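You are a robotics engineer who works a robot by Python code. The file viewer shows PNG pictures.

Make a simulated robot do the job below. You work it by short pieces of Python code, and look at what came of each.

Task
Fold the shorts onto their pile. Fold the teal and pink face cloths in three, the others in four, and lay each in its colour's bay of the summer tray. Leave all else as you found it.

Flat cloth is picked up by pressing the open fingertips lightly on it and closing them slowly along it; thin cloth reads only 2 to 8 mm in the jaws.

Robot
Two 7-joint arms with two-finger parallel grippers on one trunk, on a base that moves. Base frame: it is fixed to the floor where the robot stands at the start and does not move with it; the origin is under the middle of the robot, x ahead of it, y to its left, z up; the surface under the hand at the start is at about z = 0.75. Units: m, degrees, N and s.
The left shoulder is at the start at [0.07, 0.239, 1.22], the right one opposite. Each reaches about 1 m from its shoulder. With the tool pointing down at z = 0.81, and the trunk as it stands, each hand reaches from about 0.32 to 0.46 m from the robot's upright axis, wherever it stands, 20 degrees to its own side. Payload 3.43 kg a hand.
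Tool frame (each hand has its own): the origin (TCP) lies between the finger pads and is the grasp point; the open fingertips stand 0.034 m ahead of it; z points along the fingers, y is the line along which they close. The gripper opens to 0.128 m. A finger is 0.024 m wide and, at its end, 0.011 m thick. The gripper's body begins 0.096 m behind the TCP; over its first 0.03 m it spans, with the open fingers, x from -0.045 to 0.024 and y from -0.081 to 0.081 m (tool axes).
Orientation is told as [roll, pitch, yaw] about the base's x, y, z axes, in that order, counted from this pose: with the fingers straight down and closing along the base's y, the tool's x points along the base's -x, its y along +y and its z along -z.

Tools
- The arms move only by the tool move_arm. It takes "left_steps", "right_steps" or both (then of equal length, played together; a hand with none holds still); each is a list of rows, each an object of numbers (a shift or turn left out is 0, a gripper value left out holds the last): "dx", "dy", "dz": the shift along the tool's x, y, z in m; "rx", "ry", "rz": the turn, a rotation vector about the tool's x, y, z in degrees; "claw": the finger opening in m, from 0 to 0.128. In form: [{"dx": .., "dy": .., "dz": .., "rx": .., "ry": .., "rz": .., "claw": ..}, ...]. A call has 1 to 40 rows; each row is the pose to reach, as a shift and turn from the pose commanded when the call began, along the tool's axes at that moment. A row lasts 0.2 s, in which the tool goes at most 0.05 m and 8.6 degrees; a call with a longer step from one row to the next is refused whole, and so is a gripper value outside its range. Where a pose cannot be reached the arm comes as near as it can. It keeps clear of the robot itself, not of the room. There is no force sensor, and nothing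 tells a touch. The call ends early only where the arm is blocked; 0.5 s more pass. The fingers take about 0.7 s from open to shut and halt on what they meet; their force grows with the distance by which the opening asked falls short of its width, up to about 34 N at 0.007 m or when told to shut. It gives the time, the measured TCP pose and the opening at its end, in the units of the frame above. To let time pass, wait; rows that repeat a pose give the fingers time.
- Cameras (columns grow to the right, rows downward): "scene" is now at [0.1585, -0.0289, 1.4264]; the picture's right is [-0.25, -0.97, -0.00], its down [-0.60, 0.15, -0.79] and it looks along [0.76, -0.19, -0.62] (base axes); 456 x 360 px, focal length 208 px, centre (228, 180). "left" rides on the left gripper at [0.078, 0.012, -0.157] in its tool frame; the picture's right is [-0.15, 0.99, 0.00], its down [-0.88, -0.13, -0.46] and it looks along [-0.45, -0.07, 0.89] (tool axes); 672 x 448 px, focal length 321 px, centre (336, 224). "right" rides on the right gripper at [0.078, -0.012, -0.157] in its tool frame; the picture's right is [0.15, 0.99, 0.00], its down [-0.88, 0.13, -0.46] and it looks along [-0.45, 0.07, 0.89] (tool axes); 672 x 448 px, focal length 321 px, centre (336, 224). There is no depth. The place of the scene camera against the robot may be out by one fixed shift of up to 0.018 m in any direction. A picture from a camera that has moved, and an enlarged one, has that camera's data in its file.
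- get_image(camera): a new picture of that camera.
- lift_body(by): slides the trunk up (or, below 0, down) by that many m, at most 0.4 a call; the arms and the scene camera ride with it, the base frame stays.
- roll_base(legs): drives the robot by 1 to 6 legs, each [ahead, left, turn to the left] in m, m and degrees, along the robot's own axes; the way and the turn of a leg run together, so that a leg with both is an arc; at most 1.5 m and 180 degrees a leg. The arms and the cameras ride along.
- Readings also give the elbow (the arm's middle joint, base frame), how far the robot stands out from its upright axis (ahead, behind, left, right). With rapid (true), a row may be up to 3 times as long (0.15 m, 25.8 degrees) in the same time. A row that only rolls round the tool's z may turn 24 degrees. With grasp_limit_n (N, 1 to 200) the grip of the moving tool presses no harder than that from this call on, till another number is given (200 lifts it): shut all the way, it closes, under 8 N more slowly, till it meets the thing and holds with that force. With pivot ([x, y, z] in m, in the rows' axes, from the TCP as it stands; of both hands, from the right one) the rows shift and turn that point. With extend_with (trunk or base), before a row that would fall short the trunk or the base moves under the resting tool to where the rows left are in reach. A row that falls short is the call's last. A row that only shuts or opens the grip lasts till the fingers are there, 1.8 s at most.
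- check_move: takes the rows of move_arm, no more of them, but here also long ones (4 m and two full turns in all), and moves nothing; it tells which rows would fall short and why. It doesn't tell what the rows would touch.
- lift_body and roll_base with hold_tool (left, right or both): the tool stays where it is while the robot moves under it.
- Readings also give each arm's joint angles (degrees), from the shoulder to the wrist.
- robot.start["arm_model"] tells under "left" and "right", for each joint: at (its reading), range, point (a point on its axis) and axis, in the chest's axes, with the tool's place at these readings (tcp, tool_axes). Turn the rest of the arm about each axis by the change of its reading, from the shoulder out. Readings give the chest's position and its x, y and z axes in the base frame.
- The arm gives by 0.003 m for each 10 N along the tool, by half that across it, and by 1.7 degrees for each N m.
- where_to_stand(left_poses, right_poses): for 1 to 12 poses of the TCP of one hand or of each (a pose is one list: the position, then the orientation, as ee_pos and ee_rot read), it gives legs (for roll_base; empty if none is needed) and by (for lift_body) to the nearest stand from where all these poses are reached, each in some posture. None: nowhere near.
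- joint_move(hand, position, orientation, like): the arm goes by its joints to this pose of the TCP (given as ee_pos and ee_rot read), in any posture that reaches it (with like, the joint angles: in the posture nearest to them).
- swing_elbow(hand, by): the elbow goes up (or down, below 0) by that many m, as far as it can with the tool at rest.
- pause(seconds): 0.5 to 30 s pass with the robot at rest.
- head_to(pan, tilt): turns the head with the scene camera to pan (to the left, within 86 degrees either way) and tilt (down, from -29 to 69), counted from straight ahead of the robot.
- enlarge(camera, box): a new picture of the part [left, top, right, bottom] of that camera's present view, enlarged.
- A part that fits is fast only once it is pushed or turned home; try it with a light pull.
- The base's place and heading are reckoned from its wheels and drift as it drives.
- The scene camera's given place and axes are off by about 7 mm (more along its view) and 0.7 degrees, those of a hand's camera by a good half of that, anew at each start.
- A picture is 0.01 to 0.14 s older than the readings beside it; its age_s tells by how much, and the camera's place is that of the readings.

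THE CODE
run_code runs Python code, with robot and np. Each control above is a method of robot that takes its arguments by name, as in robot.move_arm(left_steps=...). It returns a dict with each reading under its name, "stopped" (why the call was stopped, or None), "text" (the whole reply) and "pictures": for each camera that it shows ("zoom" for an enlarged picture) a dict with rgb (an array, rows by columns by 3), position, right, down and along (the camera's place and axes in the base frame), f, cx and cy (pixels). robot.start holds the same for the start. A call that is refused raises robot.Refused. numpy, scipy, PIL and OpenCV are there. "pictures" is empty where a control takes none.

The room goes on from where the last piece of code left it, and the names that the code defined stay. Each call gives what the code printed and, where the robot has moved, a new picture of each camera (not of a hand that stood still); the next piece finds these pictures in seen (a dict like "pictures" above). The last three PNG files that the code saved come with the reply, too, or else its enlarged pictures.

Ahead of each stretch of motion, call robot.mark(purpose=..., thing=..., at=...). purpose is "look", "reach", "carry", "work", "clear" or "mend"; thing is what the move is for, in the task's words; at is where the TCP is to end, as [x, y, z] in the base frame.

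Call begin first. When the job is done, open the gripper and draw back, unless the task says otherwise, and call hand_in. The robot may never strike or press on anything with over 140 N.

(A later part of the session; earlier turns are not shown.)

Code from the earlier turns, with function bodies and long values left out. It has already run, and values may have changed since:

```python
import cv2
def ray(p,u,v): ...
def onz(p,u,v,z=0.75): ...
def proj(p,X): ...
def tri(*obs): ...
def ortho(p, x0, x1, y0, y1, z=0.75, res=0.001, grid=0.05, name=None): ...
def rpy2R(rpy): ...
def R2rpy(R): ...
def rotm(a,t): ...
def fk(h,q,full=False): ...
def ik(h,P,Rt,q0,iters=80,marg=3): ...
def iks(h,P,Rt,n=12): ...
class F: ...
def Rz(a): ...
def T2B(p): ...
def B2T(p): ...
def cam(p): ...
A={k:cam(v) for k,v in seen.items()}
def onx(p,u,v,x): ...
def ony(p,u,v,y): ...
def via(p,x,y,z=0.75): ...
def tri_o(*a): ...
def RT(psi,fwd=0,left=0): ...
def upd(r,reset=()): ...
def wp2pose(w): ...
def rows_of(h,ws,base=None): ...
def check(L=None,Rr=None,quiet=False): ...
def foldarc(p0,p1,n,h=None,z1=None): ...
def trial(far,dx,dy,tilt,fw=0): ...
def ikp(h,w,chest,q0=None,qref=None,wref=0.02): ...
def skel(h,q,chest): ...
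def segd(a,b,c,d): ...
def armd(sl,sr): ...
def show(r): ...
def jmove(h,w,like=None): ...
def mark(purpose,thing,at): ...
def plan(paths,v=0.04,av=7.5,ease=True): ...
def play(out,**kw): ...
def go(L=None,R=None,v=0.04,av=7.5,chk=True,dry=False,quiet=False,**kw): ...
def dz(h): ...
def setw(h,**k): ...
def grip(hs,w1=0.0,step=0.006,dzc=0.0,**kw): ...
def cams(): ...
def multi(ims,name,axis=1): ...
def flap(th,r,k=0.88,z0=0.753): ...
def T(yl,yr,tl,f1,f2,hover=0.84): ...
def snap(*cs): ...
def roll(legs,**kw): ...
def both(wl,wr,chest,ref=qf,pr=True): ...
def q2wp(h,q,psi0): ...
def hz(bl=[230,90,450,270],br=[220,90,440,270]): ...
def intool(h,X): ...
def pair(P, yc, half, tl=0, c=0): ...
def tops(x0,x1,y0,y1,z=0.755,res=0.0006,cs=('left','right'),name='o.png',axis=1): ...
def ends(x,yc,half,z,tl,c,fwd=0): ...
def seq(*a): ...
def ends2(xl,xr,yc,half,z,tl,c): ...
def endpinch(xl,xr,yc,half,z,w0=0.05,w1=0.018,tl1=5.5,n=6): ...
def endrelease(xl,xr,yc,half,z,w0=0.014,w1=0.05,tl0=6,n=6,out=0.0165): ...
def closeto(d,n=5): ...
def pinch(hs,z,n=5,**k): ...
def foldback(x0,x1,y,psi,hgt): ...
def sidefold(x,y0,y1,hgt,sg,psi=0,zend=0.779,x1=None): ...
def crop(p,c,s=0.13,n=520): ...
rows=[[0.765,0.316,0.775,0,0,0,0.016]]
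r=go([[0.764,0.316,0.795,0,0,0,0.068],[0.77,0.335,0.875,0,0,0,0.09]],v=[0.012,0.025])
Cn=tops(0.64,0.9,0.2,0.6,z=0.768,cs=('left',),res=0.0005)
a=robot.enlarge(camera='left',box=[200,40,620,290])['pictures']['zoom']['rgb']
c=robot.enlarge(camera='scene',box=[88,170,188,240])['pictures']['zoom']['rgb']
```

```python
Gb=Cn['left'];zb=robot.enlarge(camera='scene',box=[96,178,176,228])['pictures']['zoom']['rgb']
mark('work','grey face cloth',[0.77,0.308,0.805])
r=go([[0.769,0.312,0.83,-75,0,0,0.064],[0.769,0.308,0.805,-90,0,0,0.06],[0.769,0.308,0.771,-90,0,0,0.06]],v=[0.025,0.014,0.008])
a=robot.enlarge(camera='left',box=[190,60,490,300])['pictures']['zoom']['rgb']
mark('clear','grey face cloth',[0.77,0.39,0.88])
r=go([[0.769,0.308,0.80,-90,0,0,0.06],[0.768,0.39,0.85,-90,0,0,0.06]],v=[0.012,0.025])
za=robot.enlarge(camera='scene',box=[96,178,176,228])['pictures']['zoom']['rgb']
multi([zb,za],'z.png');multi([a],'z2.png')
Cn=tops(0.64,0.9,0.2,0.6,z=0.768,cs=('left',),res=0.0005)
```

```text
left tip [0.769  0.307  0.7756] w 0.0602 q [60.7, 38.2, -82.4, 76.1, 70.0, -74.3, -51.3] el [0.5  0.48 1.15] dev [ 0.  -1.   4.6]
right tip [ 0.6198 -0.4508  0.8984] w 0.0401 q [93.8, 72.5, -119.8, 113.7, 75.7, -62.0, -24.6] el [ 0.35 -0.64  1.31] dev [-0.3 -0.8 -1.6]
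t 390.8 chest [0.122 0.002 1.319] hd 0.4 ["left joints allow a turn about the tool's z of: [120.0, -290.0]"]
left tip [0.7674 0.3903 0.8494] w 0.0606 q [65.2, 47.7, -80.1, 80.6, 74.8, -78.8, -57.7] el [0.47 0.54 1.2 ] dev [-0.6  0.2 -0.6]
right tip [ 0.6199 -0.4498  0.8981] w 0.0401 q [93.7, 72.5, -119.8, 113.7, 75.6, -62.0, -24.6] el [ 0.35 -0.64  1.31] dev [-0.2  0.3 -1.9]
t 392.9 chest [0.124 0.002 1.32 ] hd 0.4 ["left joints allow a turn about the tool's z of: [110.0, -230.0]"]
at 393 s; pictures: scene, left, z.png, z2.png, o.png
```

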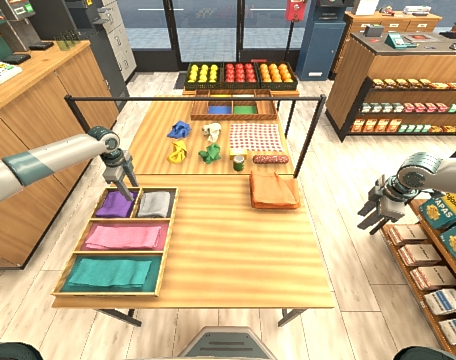

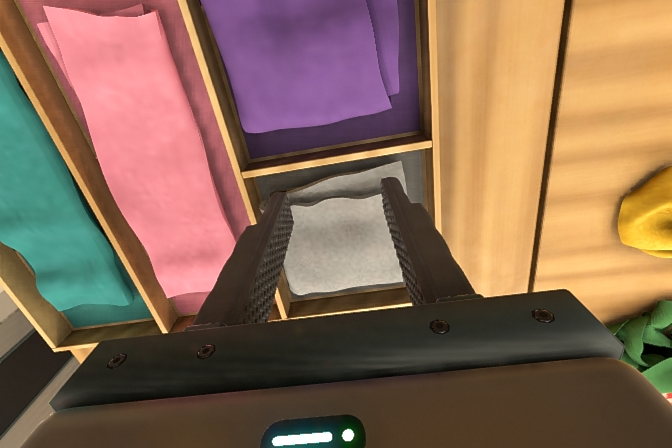

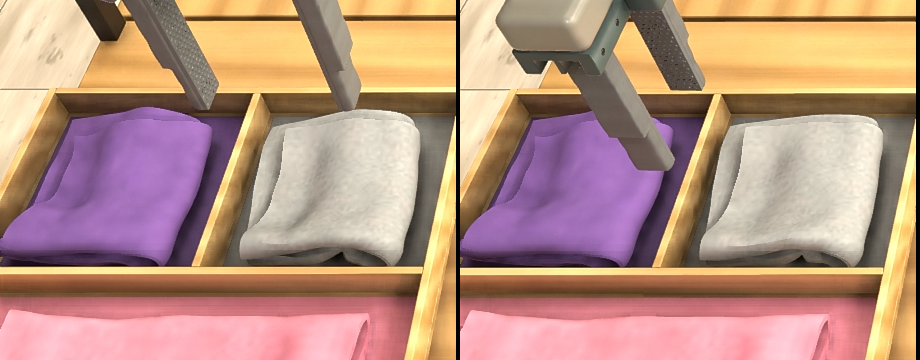

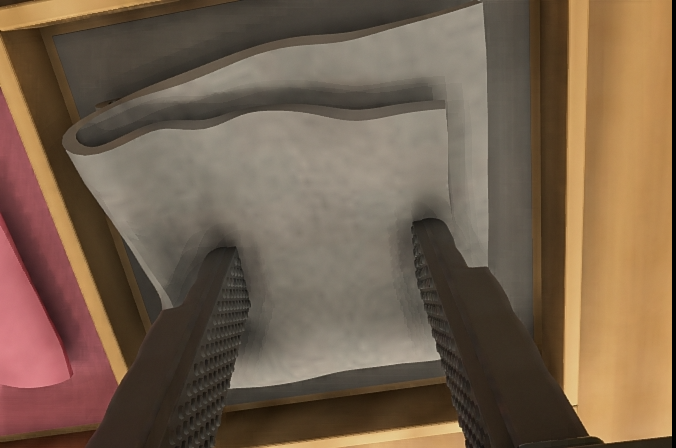

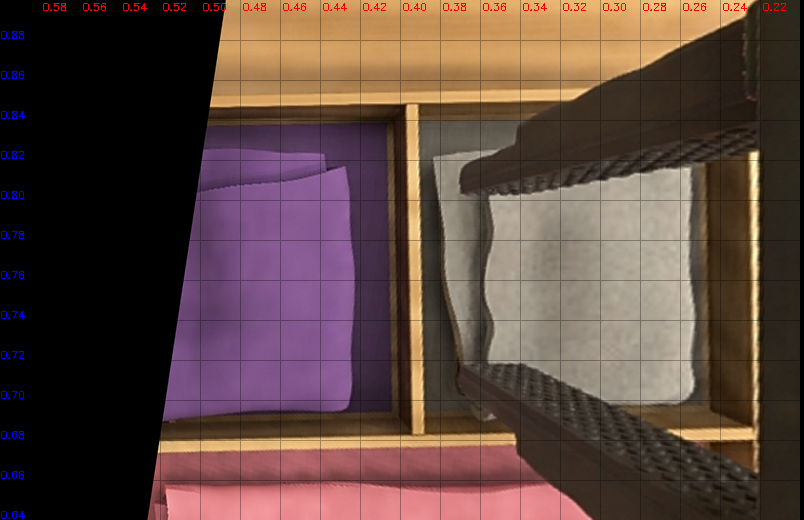

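```python
mark('work','purple face cloth',[0.766,0.48,0.805])
r=go([[0.766,0.465,0.835,-90,0,0,0.066],[0.766,0.481,0.805,-90,0,0,0.066],[0.766,0.481,0.7705,-90,0,0,0.066]],v=[0.025,0.014,0.008])
a=robot.enlarge(camera='left',box=[190,60,490,300])['pictures']['zoom']['rgb']
mark('clear','purple face cloth',[0.76,0.48,0.88])
r=go([[0.766,0.481,0.80,-90,0,0,0.066],[0.76,0.48,0.86,-90,0,0,0.10]],v=[0.012,0.025])
za=robot.enlarge(camera='scene',box=[96,178,176,228])['pictures']['zoom']['rgb']
multi([zb,za],'z.png');multi([a],'z2.png')
Cn=tops(0.64,0.9,0.2,0.6,z=0.768,cs=('left',),res=0.0005)
```

```text
left tip [0.7671 0.4805 0.7734] w 0.0649 q [59.7, 48.1, -80.1, 65.1, 76.9, -69.6, -73.1] el [0.45 0.54 1.17] dev [ 0.9 -0.6  2.9]
right tip [ 0.62   -0.4493  0.8995] w 0.0401 q [93.7, 72.5, -119.8, 113.7, 75.7, -62.0, -24.6] el [ 0.35 -0.64  1.31] dev [-0.   0.8 -0.5]
t 395.4 chest [0.123 0.001 1.32 ] hd 0.4 ["left joints allow a turn about the tool's z of: [100.0, -250.0]"]
left tip [0.7608 0.4812 0.8617] w 0.0995 q [65.7, 53.9, -79.5, 76.3, 78.1, -77.4, -68.2] el [0.44 0.57 1.21] dev [0.7 1.1 1.7]
right tip [ 0.6212 -0.448   0.8996] w 0.0401 q [93.7, 72.5, -119.8, 113.7, 75.6, -62.0, -24.5] el [ 0.35 -0.64  1.32] dev [ 1.1  2.1 -0.4]
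t 397.2 chest [0.122 0.002 1.32 ] hd 0.4 ["left joints allow a turn about the tool's z of: [100.0, -240.0]"]
at 397 s; pictures: scene, left, z.png, z2.png, o.png
```

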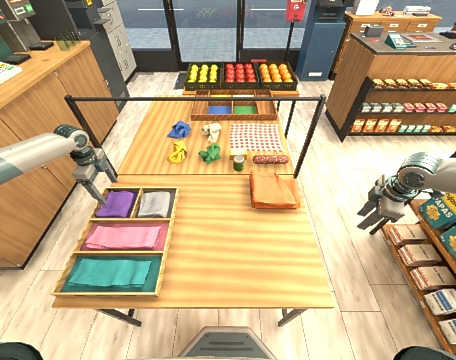

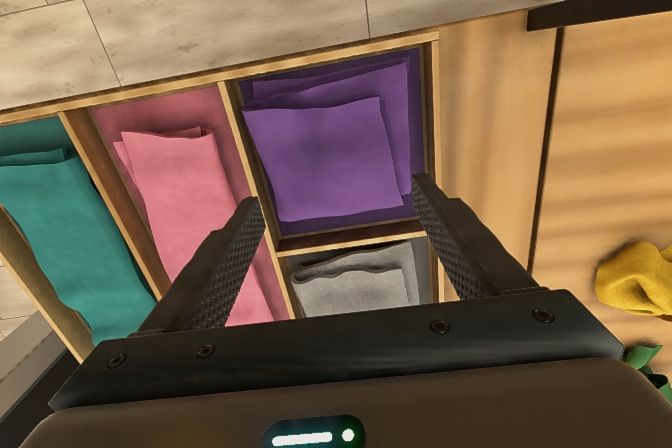

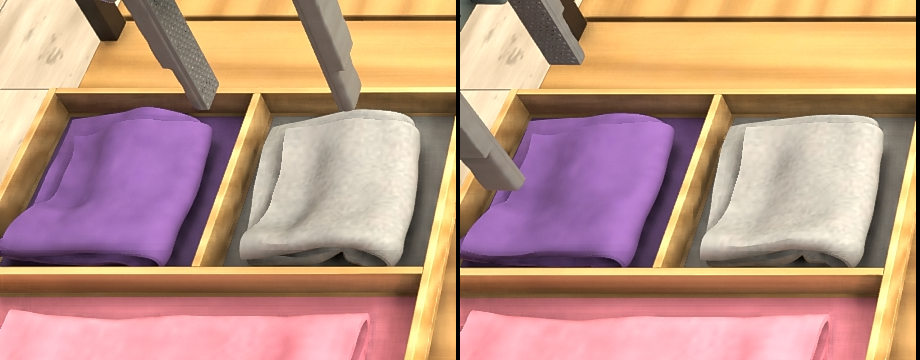

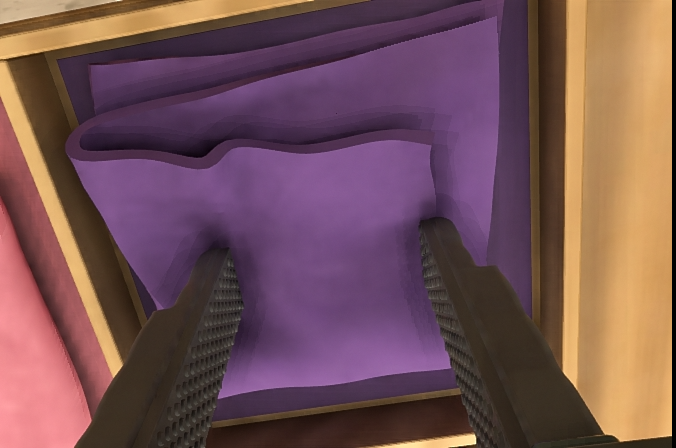

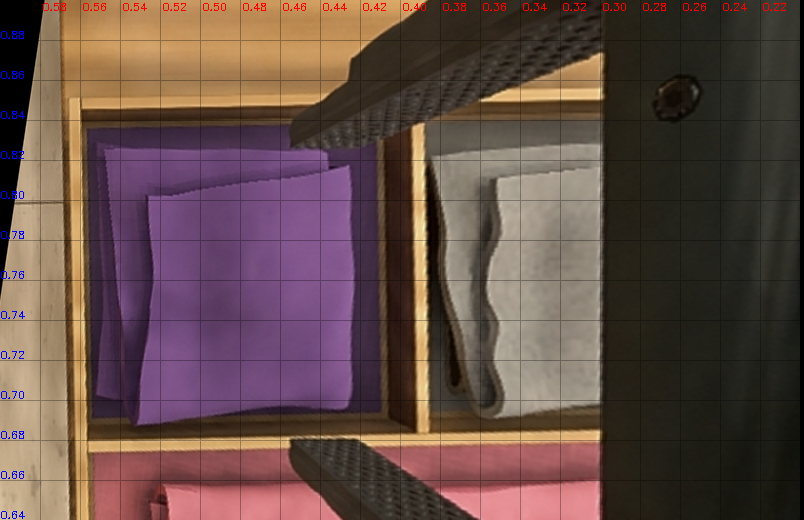

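```python
mark('clear','face cloths',[0.60,0.62,1.0])
r=go([[0.62,0.62,0.97,-70,5,0,0.128]],[[0.58,-0.47,0.95,70,5,0,0.128]],v=0.035)
Cf=snap('scene')['scene']
multi([ortho(p,0.35,1.45,-0.4,0.65,z=0.76,res=0.0015,grid=0.1) for p in (A['scene'],Cf)],'o.png')
a=robot.enlarge(camera='scene',box=[50,178,190,305])['pictures']['zoom']['rgb']
b=robot.enlarge(camera='scene',box=[236,160,312,220])['pictures']['zoom']['rgb']
multi([cv2.resize(a,(684,540),interpolation=cv2.INTER_CUBIC),cv2.resize(b,(684,540),interpolation=cv2.INTER_CUBIC)],'z.png')
```

```text
left tip [0.6195 0.6222 0.969 ] w 0.1255 q [63.9, 83.0, -73.1, 96.7, 84.5, -76.3, -56.8] el [0.26 0.66 1.29] dev [-0.7  2.1 -1. ]
right tip [ 0.5821 -0.4685  0.9508] w 0.128 q [98.6, 81.1, -116.7, 120.6, 77.9, -69.9, -28.0] el [ 0.29 -0.65  1.32] dev [2.  1.6 0.8]
t 399.8 chest [0.122 0.003 1.32 ] hd 0.4 ["left joints allow a turn about the tool's z of: [110.0, -220.0]", "right joints allow a turn about the tool's z of: [200.0, -140.0]"]
at 400 s; pictures: scene, right, left, o.png, z.png
```

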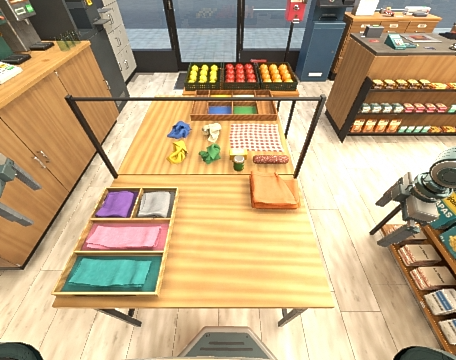

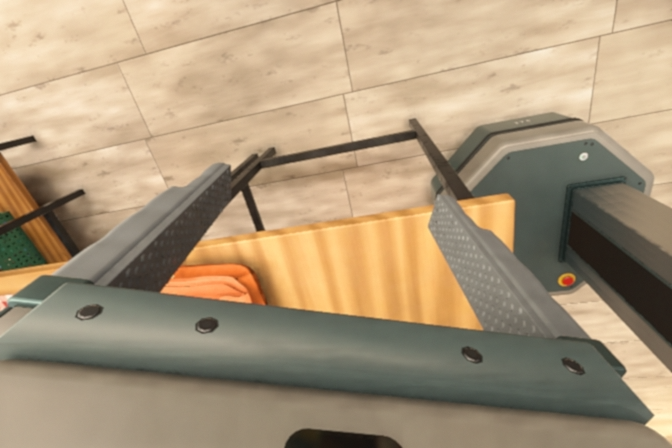

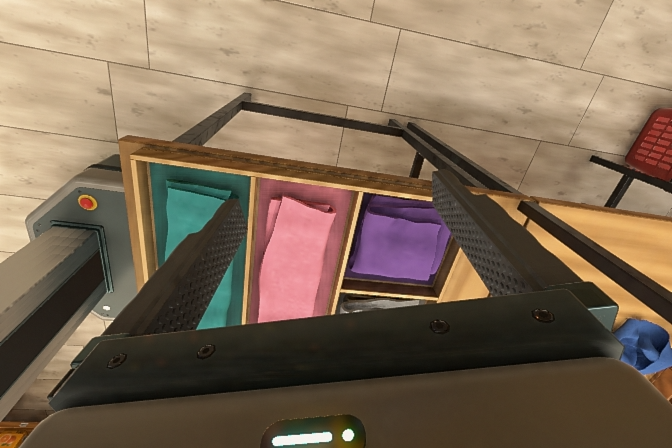

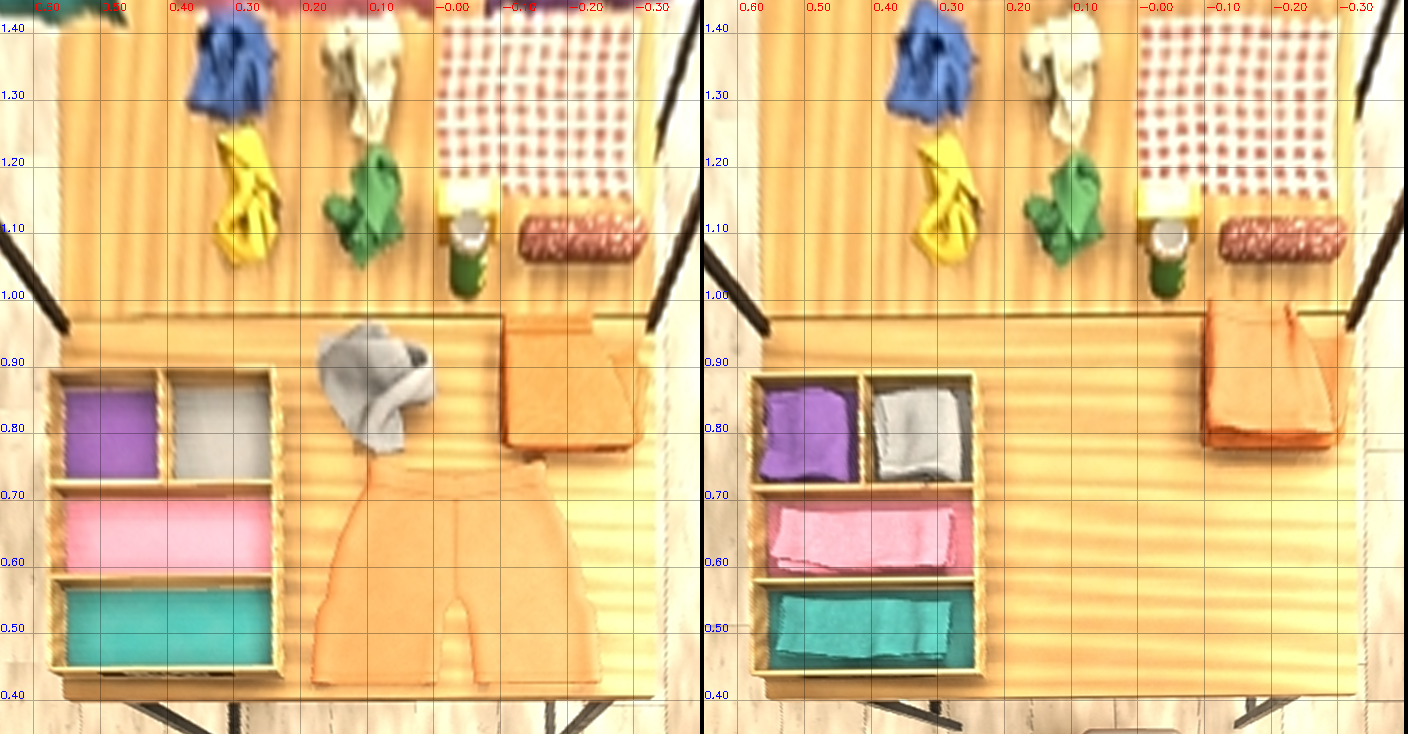

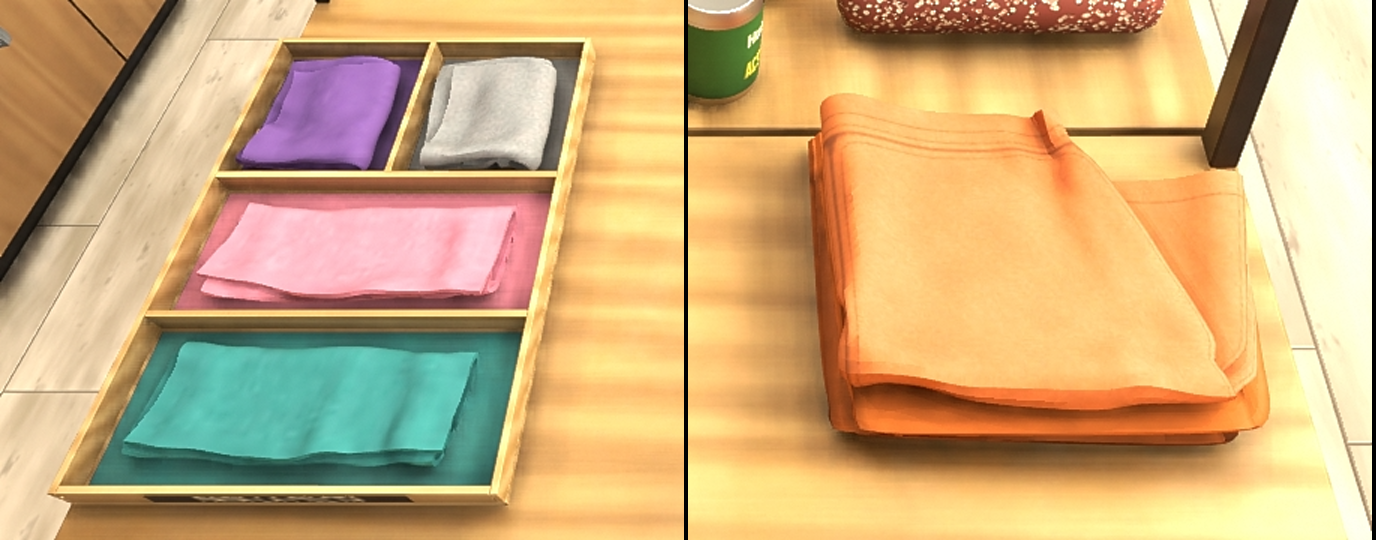

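Request:
hand_in()

```text
Handed in.
```

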